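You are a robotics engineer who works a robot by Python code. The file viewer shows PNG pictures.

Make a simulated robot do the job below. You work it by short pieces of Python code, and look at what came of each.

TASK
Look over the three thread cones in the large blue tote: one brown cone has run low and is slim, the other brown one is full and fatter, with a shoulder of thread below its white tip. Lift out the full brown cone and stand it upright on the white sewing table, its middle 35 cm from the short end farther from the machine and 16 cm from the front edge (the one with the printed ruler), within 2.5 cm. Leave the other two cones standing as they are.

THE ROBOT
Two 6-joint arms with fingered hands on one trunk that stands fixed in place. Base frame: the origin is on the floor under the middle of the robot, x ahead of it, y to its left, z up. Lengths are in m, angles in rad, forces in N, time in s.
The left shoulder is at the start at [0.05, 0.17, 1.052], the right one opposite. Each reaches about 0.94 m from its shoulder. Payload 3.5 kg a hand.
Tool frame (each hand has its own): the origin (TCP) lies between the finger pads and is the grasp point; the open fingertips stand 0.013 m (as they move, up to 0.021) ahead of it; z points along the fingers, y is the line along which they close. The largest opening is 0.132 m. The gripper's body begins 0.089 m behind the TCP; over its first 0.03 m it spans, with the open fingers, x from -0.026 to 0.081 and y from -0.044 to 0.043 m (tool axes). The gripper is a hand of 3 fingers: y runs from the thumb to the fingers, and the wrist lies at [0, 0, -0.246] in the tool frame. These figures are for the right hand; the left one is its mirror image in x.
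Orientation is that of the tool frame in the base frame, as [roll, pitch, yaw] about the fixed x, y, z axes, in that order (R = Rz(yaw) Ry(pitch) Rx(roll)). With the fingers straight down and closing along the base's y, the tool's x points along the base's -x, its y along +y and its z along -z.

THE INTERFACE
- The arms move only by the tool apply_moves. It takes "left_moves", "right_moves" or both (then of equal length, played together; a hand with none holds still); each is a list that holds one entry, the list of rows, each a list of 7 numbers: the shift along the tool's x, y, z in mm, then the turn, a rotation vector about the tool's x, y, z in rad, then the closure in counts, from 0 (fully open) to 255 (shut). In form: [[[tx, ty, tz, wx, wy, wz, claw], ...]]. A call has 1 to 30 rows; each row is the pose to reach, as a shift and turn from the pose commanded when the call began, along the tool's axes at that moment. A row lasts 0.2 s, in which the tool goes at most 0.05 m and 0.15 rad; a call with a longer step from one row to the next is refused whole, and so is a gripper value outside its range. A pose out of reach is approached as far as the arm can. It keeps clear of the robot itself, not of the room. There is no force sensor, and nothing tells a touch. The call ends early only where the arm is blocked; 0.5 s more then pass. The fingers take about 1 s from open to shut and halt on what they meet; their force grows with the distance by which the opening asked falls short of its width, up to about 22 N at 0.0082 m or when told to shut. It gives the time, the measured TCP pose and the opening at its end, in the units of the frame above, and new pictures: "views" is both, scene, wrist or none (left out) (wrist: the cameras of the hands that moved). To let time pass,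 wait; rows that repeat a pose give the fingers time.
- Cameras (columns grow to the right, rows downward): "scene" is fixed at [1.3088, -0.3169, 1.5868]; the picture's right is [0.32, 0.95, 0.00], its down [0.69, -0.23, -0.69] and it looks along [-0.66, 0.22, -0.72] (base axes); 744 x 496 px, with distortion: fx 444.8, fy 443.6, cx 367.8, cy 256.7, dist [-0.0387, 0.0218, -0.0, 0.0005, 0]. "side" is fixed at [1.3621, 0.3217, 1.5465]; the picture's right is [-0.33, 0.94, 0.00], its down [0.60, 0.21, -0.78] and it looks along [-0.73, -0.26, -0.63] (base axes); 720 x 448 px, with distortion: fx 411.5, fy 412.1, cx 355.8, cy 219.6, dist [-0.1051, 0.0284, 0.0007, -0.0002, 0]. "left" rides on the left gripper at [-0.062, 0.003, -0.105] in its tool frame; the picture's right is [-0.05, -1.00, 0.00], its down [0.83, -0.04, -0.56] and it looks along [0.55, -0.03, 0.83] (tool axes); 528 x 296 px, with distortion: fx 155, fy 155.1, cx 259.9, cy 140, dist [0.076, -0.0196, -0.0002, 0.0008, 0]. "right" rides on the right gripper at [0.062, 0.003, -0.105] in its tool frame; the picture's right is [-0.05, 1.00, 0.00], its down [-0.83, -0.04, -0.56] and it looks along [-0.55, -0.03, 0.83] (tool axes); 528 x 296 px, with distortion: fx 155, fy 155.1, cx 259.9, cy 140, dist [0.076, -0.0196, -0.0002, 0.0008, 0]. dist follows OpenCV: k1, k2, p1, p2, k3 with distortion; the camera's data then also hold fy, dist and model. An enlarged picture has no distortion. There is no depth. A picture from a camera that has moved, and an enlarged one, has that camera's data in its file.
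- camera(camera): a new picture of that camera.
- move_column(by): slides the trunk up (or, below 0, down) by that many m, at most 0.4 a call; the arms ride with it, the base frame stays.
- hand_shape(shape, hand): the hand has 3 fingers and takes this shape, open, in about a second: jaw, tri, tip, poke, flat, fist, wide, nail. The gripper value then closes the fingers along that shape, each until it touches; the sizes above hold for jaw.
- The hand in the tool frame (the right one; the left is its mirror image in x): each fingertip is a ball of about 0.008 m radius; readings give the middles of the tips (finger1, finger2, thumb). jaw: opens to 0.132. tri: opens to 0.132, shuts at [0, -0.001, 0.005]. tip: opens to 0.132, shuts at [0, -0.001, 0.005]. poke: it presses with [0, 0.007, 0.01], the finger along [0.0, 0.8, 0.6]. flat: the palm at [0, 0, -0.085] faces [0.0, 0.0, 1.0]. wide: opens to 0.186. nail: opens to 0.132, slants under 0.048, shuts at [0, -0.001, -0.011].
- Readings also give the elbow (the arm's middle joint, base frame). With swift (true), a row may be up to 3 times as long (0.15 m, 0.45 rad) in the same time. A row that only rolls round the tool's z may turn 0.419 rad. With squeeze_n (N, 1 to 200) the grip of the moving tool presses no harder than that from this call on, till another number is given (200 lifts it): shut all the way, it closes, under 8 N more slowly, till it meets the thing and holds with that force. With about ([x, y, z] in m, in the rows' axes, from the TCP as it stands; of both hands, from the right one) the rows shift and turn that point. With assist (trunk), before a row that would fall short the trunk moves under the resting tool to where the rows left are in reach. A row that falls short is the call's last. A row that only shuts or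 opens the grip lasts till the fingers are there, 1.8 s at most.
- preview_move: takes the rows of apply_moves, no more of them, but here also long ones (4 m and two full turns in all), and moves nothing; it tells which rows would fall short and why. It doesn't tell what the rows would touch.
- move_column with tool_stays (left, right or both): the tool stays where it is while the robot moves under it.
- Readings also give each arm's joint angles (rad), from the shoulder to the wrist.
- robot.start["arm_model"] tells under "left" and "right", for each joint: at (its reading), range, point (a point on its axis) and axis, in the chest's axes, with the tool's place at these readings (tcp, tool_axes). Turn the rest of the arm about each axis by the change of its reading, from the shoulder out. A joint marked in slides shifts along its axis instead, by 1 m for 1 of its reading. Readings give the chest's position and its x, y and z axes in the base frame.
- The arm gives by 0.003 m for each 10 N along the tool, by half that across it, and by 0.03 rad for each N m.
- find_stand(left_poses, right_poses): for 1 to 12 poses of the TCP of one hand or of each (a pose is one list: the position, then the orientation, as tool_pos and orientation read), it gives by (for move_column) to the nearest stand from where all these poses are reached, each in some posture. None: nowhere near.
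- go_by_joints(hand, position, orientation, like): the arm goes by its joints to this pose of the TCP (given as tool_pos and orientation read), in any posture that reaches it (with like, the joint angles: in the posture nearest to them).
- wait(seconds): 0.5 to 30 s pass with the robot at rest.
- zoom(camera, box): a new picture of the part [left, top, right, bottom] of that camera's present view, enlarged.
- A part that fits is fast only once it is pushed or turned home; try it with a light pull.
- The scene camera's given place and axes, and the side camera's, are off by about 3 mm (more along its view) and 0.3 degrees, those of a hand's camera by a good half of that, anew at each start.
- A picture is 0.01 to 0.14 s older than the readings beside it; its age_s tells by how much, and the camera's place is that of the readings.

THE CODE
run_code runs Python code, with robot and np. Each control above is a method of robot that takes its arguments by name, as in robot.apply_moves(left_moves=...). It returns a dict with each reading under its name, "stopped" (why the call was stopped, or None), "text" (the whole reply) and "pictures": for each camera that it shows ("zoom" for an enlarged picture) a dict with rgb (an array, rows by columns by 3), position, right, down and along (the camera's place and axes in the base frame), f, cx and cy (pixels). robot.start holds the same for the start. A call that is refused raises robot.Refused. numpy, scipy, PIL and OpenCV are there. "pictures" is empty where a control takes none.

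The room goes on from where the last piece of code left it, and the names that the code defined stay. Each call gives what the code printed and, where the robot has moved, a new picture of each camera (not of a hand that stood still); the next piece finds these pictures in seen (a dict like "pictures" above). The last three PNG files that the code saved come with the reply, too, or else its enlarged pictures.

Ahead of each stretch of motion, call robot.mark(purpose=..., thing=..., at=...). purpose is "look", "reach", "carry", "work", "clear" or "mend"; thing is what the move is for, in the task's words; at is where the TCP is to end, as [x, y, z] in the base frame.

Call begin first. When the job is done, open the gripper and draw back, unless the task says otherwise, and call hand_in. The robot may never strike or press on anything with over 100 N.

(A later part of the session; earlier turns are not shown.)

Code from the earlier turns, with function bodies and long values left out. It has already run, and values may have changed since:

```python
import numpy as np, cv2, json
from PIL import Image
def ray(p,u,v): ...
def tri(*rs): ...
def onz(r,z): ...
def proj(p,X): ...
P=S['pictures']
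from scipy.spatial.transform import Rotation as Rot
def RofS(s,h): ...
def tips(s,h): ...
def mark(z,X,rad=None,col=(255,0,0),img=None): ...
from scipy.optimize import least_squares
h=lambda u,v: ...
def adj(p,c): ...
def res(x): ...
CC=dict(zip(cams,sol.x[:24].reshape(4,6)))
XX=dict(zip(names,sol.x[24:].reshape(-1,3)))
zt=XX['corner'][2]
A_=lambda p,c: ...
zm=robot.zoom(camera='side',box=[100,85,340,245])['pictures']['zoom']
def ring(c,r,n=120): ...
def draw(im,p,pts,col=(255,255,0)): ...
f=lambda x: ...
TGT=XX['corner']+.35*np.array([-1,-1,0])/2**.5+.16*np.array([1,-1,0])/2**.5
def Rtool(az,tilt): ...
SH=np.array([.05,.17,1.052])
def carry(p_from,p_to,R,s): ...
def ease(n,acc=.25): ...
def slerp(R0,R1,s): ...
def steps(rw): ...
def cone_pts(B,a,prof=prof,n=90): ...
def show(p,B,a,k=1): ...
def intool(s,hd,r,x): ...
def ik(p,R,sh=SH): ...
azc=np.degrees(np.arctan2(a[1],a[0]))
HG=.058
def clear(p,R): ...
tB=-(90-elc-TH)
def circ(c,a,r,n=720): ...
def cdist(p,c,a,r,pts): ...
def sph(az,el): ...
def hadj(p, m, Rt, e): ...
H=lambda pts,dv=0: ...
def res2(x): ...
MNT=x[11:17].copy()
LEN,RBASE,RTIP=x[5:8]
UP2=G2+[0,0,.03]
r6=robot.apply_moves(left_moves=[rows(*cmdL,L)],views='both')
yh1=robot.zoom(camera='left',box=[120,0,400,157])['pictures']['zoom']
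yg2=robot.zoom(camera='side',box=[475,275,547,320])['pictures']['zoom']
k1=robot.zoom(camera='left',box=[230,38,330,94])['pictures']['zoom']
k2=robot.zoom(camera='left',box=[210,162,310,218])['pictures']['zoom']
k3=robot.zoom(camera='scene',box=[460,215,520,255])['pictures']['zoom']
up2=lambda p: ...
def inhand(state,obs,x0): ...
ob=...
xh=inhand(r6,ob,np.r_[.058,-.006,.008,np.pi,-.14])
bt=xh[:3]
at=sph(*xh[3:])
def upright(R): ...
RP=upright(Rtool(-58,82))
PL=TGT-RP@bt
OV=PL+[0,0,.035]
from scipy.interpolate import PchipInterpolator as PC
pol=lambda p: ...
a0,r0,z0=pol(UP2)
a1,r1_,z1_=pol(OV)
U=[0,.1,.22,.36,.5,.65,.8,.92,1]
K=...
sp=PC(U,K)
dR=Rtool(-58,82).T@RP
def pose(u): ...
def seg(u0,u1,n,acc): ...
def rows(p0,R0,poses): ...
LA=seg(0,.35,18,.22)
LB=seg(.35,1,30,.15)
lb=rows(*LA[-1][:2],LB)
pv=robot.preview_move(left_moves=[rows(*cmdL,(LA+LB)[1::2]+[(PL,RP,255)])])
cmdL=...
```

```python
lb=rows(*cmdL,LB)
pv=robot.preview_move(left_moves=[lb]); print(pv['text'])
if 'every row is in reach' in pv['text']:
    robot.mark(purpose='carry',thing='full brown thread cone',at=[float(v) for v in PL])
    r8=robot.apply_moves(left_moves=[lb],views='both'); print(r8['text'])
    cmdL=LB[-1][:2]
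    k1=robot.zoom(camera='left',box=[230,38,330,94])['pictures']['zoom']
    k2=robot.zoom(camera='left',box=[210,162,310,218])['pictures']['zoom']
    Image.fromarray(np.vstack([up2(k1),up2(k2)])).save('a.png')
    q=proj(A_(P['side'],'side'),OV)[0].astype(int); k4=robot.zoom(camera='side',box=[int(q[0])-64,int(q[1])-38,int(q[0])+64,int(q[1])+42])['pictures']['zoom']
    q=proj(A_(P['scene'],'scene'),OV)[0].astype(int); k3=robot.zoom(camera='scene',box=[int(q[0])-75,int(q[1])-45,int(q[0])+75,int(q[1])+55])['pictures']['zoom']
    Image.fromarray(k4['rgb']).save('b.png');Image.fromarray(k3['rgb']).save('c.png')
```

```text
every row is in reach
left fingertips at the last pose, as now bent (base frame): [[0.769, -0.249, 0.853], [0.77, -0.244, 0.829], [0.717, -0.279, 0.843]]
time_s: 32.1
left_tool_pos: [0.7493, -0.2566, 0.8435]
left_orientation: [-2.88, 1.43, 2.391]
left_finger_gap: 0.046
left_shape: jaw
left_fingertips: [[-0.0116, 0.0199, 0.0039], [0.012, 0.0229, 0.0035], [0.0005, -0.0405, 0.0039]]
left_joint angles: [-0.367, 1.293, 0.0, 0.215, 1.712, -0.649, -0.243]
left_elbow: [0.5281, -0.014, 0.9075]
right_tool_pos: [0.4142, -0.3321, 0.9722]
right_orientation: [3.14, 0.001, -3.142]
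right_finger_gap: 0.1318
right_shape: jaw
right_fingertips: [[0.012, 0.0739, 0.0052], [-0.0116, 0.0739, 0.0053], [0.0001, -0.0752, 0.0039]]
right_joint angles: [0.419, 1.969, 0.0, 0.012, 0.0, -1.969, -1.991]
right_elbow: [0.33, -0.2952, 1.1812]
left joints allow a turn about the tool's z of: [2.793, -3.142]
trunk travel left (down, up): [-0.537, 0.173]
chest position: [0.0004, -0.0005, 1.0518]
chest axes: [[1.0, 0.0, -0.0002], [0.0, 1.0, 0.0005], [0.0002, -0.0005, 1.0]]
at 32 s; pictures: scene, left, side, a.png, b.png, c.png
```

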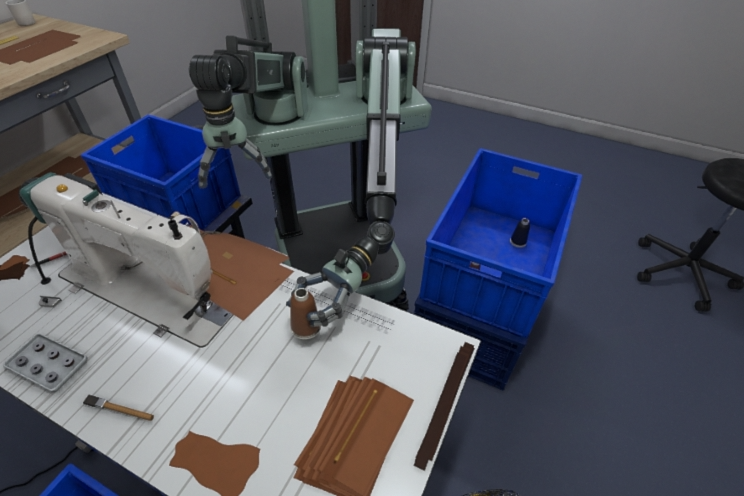

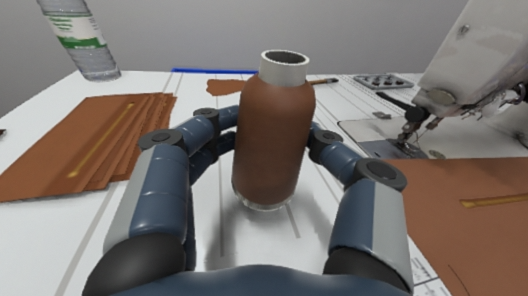

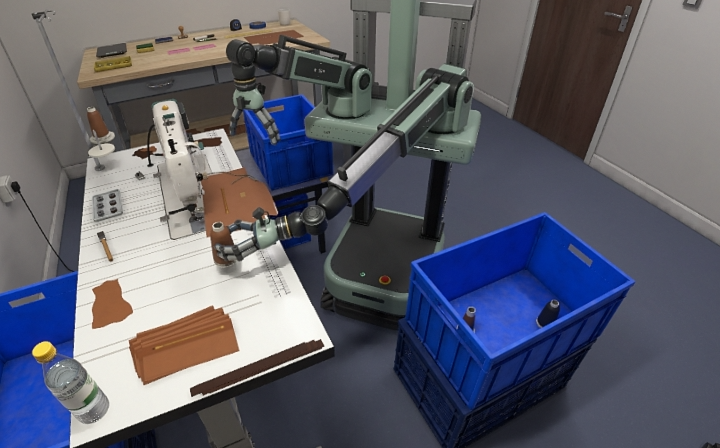

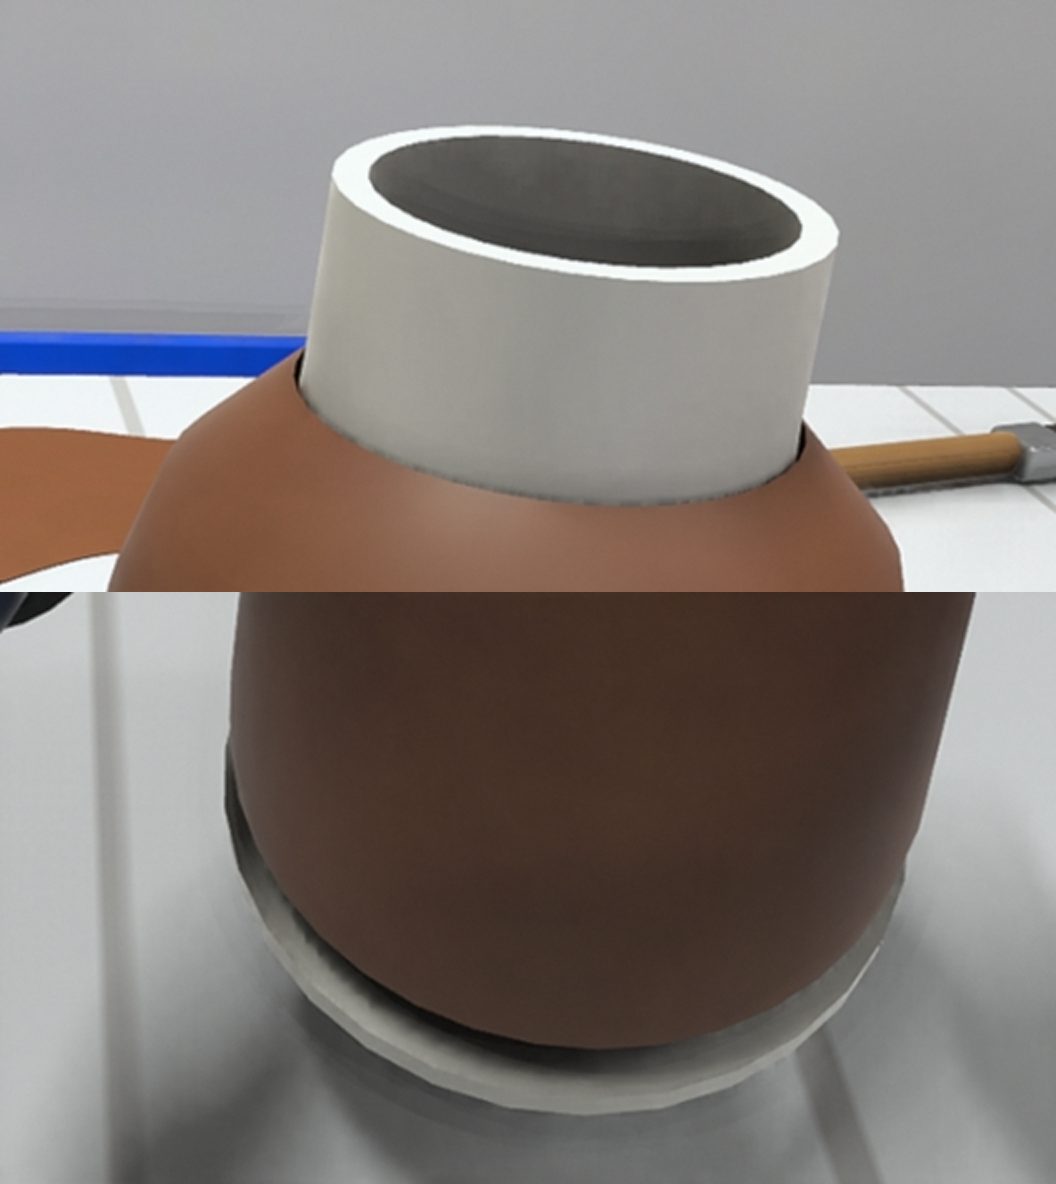

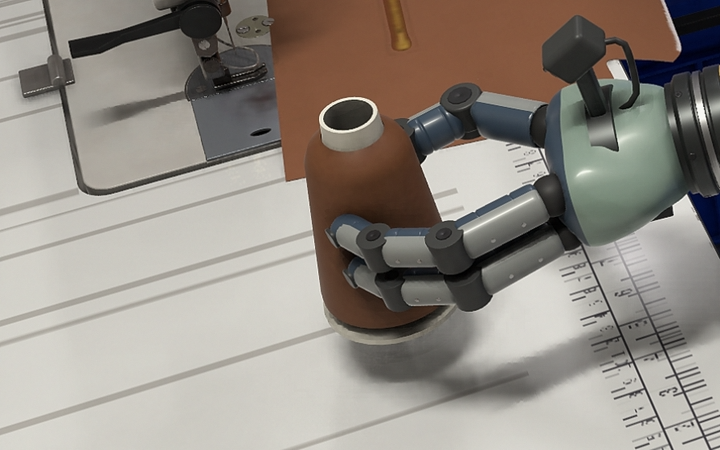

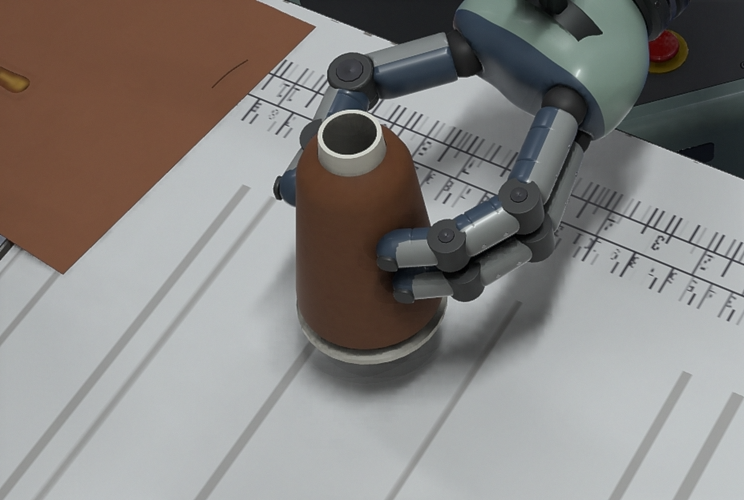

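```python
ob=[('left','tip',k1,H([(332,170),(838,234),(485,125),(680,281),(590,135),(560,270),(720,165),(430,235)])),
('left','base',k2,H([(590,1114),(430,1080),(730,1087),(310,1000),(840,1010)],592)),
('side','tip',k4,np.array([(320,118),(378,111),(348,97),(350,133)])),
('scene','tip',k3,np.array([(318,136),(383,134),(350,109),(350,160)]))]
xh=inhand(r8,ob,xh); bt=xh[:3]; at=sph(*xh[3:]); print(bt,at)
Rm=RofS(r8,'left'); pm=np.array(r8['left_tool_pos']); print('base',pm+Rm@bt,'axis',Rm@at,'target',TGT)
k5=robot.zoom(camera='left',box=[200,200,320,268])['pictures']['zoom']
k5a=hadj(k5,MNT,Rm,np.zeros(6))
im=k5['rgb'].copy(); im=mark(k5a,[XX['l3'],XX['l4']],img=im); Image.fromarray(cv2.resize(im,None,fx=2,fy=2,interpolation=cv2.INTER_CUBIC)).save('a.png')
print(proj(k5a,[XX['l3'],XX['l4']])*2+.5, proj(k5a,[XX['l3']+[0,0,.002],XX['l4']+[0,0,.002]])*2+.5)
```

```text
cost 12.629802065894822 sd [0.0001 0.0002 0.0001 0.0016 0.0021] [ 0.0012 -0.0013 -0.     -0.0001 -0.0016 -0.0005]
[ 0.0599 -0.0071  0.0084] [-0.9884 -0.0327 -0.1486]
base [ 0.7415 -0.2617  0.7833] axis [-0.0039  0.013   0.9999] target [ 0.7417 -0.261   0.7492]
[[198.948  493.6801]
 [863.9838 344.2038]] [[197.5685 488.3733]
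 [868.4748 338.1421]]
at 32 s; pictures: a.png
```

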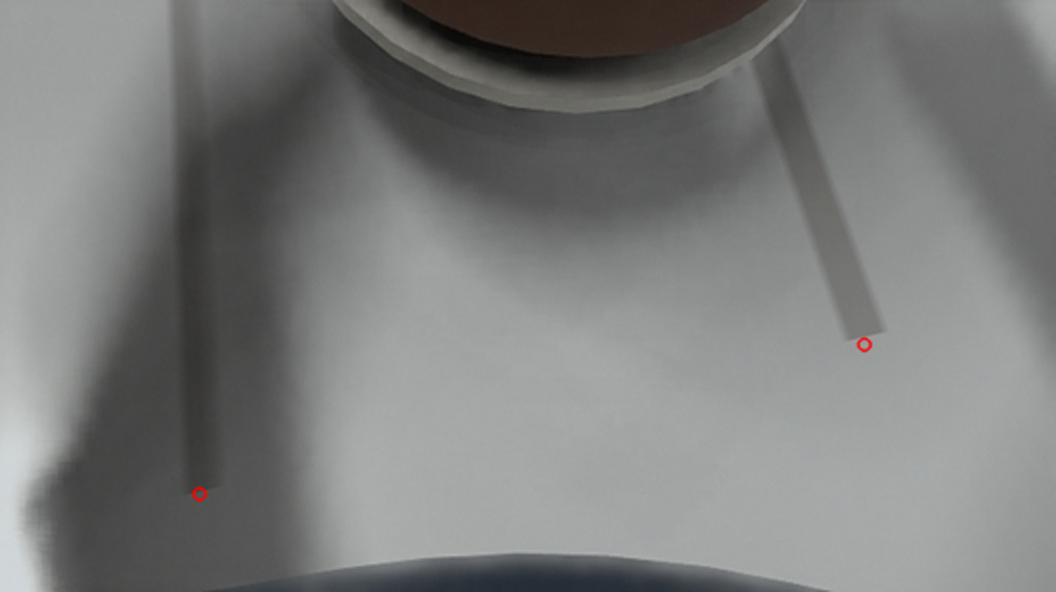

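```python
v=Rm@at; ax=np.cross(v,[0,0,1.]); dRw=Rot.from_rotvec(ax).as_matrix()
RP2=dRw@cmdL[1]
base_after=pm+dRw@Rm@bt
PL2=cmdL[0]+np.array([TGT[0],TGT[1],.7488])-base_after; print(PL2,PL2-cmdL[0])
L=[(cmdL[0]+(PL2-cmdL[0])*s,slerp(cmdL[1],RP2,min(1,s*1.3)),255) for s in (.2,.5,.75,.91,1)]
robot.mark(purpose='carry',thing='full brown thread cone',at=[float(v) for v in PL2])
r9=robot.apply_moves(left_moves=[rows(*cmdL,L)],views='both'); print(r9['text'])
cmdL=(PL2.copy(),RP2.copy())
Rm=RofS(r9,'left'); pm=np.array(r9['left_tool_pos']); print('base',pm+Rm@bt,'axis',Rm@at)
k1b=robot.zoom(camera='left',box=[230,38,330,94])['pictures']['zoom']
k2b=robot.zoom(camera='left',box=[210,162,310,218])['pictures']['zoom']
Image.fromarray(np.vstack([up2(k1b),up2(k2b)])).save('a.png')
k3=robot.zoom(camera='scene',box=[255,285,360,355])['pictures']['zoom']; im=k3['rgb'].copy(); Image.fromarray(im).save('b.png')
```

```text
[ 0.7485 -0.2552  0.8087] [ 0.0004 -0.0001 -0.0345]
time_s: 33.3
left_tool_pos: [0.7495, -0.2555, 0.8114]
left_orientation: [-2.908, 1.419, 2.359]
left_finger_gap: 0.046
left_shape: jaw
left_fingertips: [[-0.0127, 0.0188, 0.0034], [0.012, 0.0229, 0.0035], [0.0005, -0.0405, 0.0039]]
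left_joint angles: [-0.365, 1.248, 0.0, 0.223, 1.752, -0.656, -0.304]
left_elbow: [0.5337, -0.0117, 0.8799]
right_tool_pos: [0.4139, -0.332, 0.9725]
right_orientation: [3.14, 0.001, -3.142]
right_finger_gap: 0.1318
right_shape: jaw
right_fingertips: [[0.012, 0.0739, 0.0052], [-0.0116, 0.0739, 0.0053], [0.0001, -0.0752, 0.0039]]
right_joint angles: [0.419, 1.969, 0.0, 0.012, 0.0, -1.969, -1.991]
right_elbow: [0.33, -0.2952, 1.1812]
left joints allow a turn about the tool's z of: [2.618, -3.316]
trunk travel left (down, up): [-0.537, 0.173]
chest position: [0.0, -0.0004, 1.0519]
chest axes: [[1.0, 0.0, 0.0002], [0.0, 1.0, 0.0004], [-0.0002, -0.0004, 1.0]]
base [ 0.7414 -0.2599  0.7512] axis [0.0012 0.0025 1.    ]
at 33 s; pictures: scene, left, side, a.png, b.png
```

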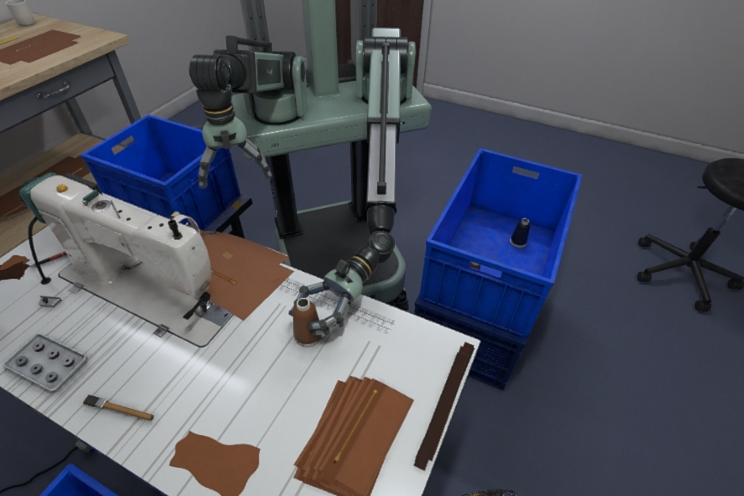

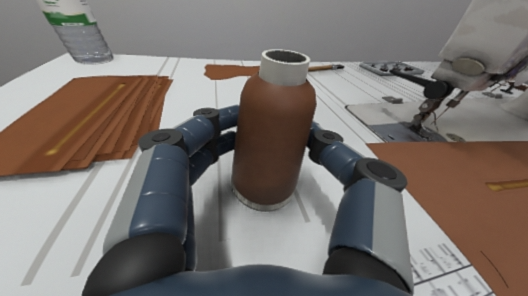

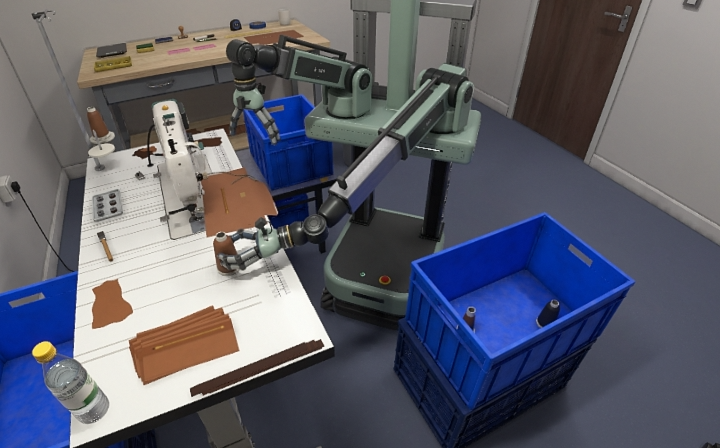

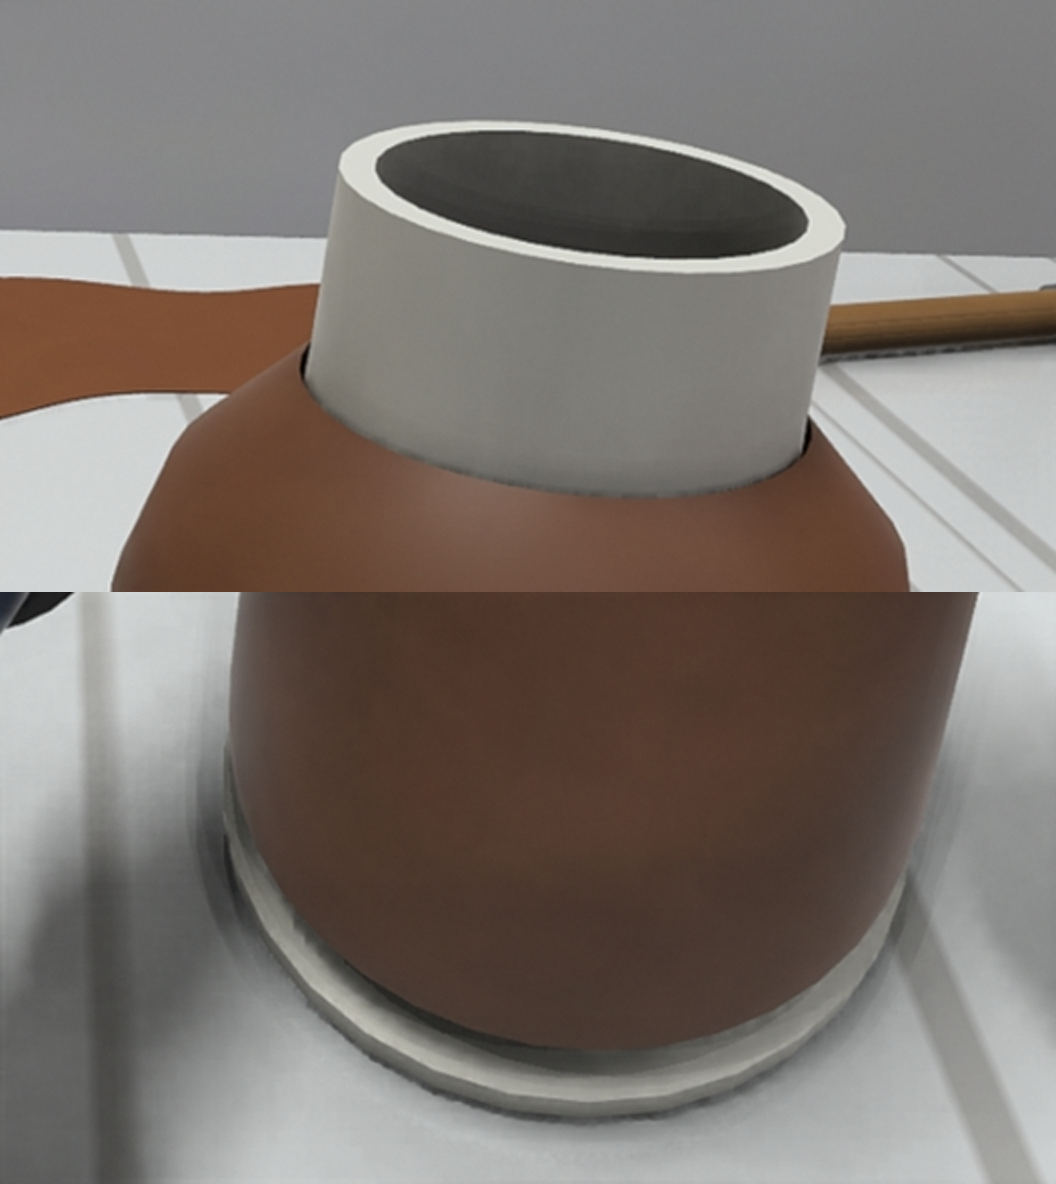

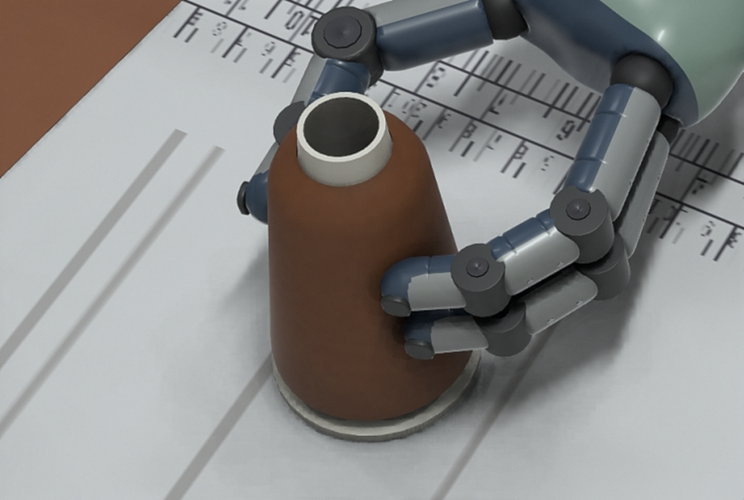

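```python
back=-RP2[:,2].copy(); back[2]=0; back/=np.linalg.norm(back)
L=[(PL2,RP2,55)]
for s in ease(8,.35):
    L.append((PL2+back*.14*s+np.array([0,0,.02*s+.10*s*s]),RP2,round(55*max(0,1-s*3))))
END=L[-1][0]; lr=rows(*cmdL,L); print(steps(lr))
pv=robot.preview_move(left_moves=[lr]); print(pv['text'])
if 'every row is in reach' in pv['text']:
    robot.mark(purpose='clear',thing='full brown thread cone',at=[float(v) for v in END])
    r10=robot.apply_moves(left_moves=[lr],views='both'); print(r10['text'])
    cmdL=(END,RP2)
    f1=robot.zoom(camera='scene',box=[255,285,360,355])['pictures']['zoom']
    f2=robot.zoom(camera='side',box=[180,220,276,280])['pictures']['zoom']
    f3=robot.zoom(camera='side',box=[440,270,580,357])['pictures']['zoom']
```

```text
(np.float64(38.439030354913484), np.float64(0.0))
every row is in reach
left fingertips at the last pose, as now bent (base frame): [[0.695, -0.131, 0.939], [0.696, -0.126, 0.915], [0.643, -0.161, 0.929]]
time_s: 36.7
left_tool_pos: [0.6772, -0.1375, 0.9295]
left_orientation: [-2.911, 1.418, 2.358]
left_finger_gap: 0.1315
left_shape: jaw
left_fingertips: [[-0.0119, 0.0743, 0.0046], [0.0123, 0.0744, 0.0045], [-0.0007, -0.0753, 0.0038]]
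left_joint angles: [-0.197, 1.407, 0.0, 0.096, 1.52, -0.808, -0.051]
left_elbow: [0.4525, 0.0899, 0.9841]
right_tool_pos: [0.4141, -0.3319, 0.9724]
right_orientation: [3.14, 0.001, -3.142]
right_finger_gap: 0.1318
right_shape: jaw
right_fingertips: [[0.012, 0.0739, 0.0052], [-0.0116, 0.0739, 0.0053], [0.0001, -0.0752, 0.0039]]
right_joint angles: [0.419, 1.97, 0.0, 0.012, 0.0, -1.969, -1.991]
right_elbow: [0.33, -0.2952, 1.1812]
left joints allow a turn about the tool's z of: [2.967, -2.967]
trunk travel left (down, up): [-0.537, 0.173]
chest position: [0.0002, -0.0004, 1.0518]
chest axes: [[1.0, 0.0, 0.0], [0.0, 1.0, 0.0003], [0.0, -0.0003, 1.0]]
at 37 s; pictures: scene, left, side, 095_zoom.png, 096_zoom.png, 097_zoom.png
```

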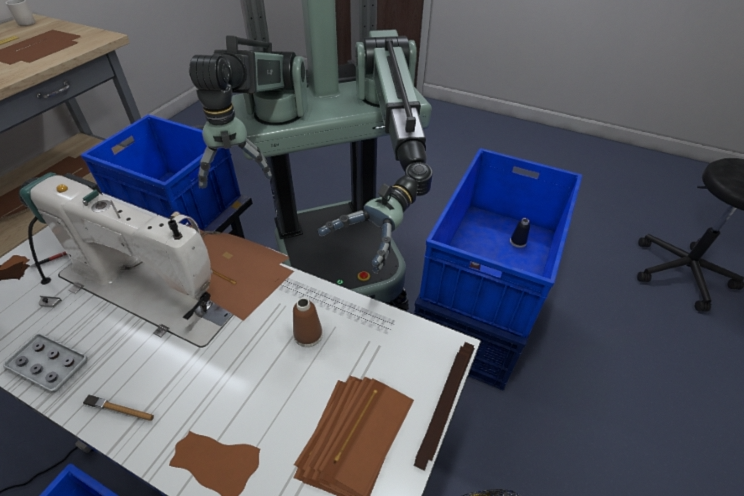

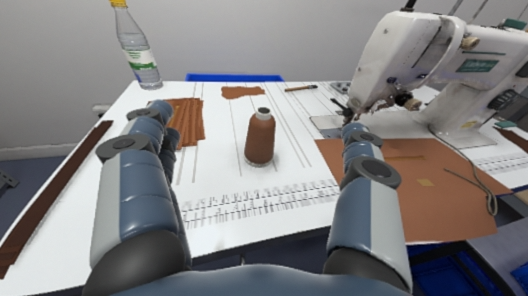

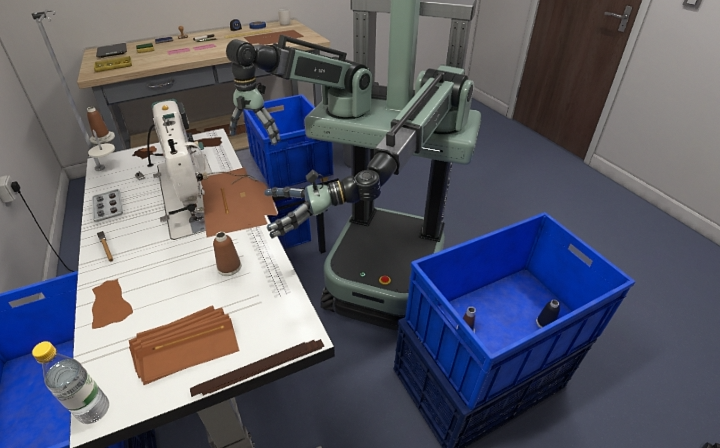

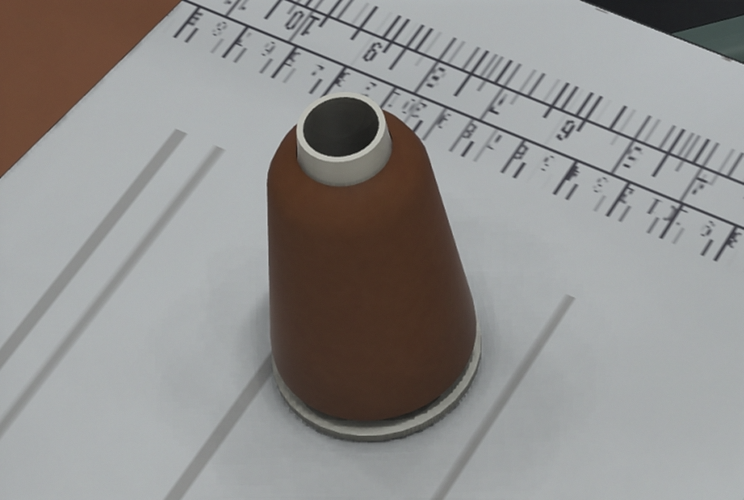

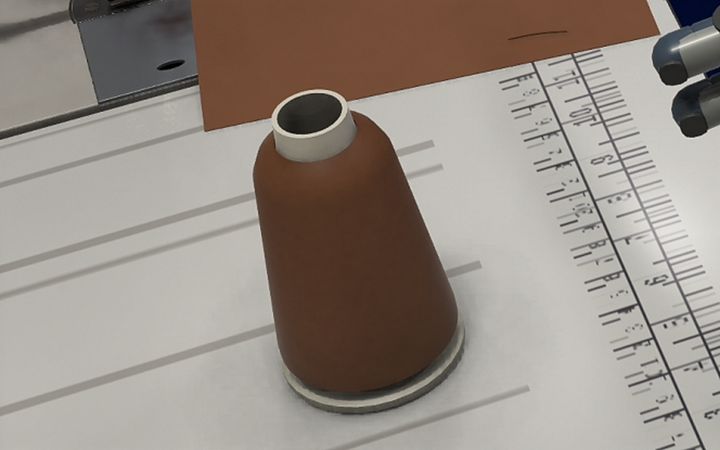

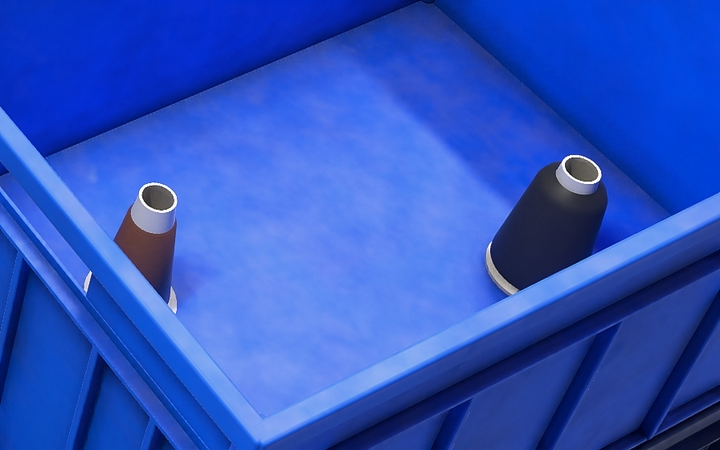

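```python
X,e_=tri(ray(A_(f1,'scene'),341,127),ray(A_(f2,'side'),310.5,114)); d=X-XX['corner']
print(X,e_,'from short end',d@np.array([-1,-1,0])/2**.5,'from front edge',d@np.array([1,-1,0])/2**.5)
far=onz(ray(A_(zm,'side'),381,131),zt); print('other front corner',far,'table length',np.linalg.norm(far-XX['corner']))
```

```text
[ 0.74   -0.2584  0.8655] [0.0002, 0.0002] from short end 0.34941312090476123 from front edge 0.15698098145534453
other front corner [ 0.0282 -0.748   0.7492] table length 1.1989729677069287
at 37 s; pictures: none, as the robot has not moved
```

Request:
hand_in()

```text
Handed in.
```

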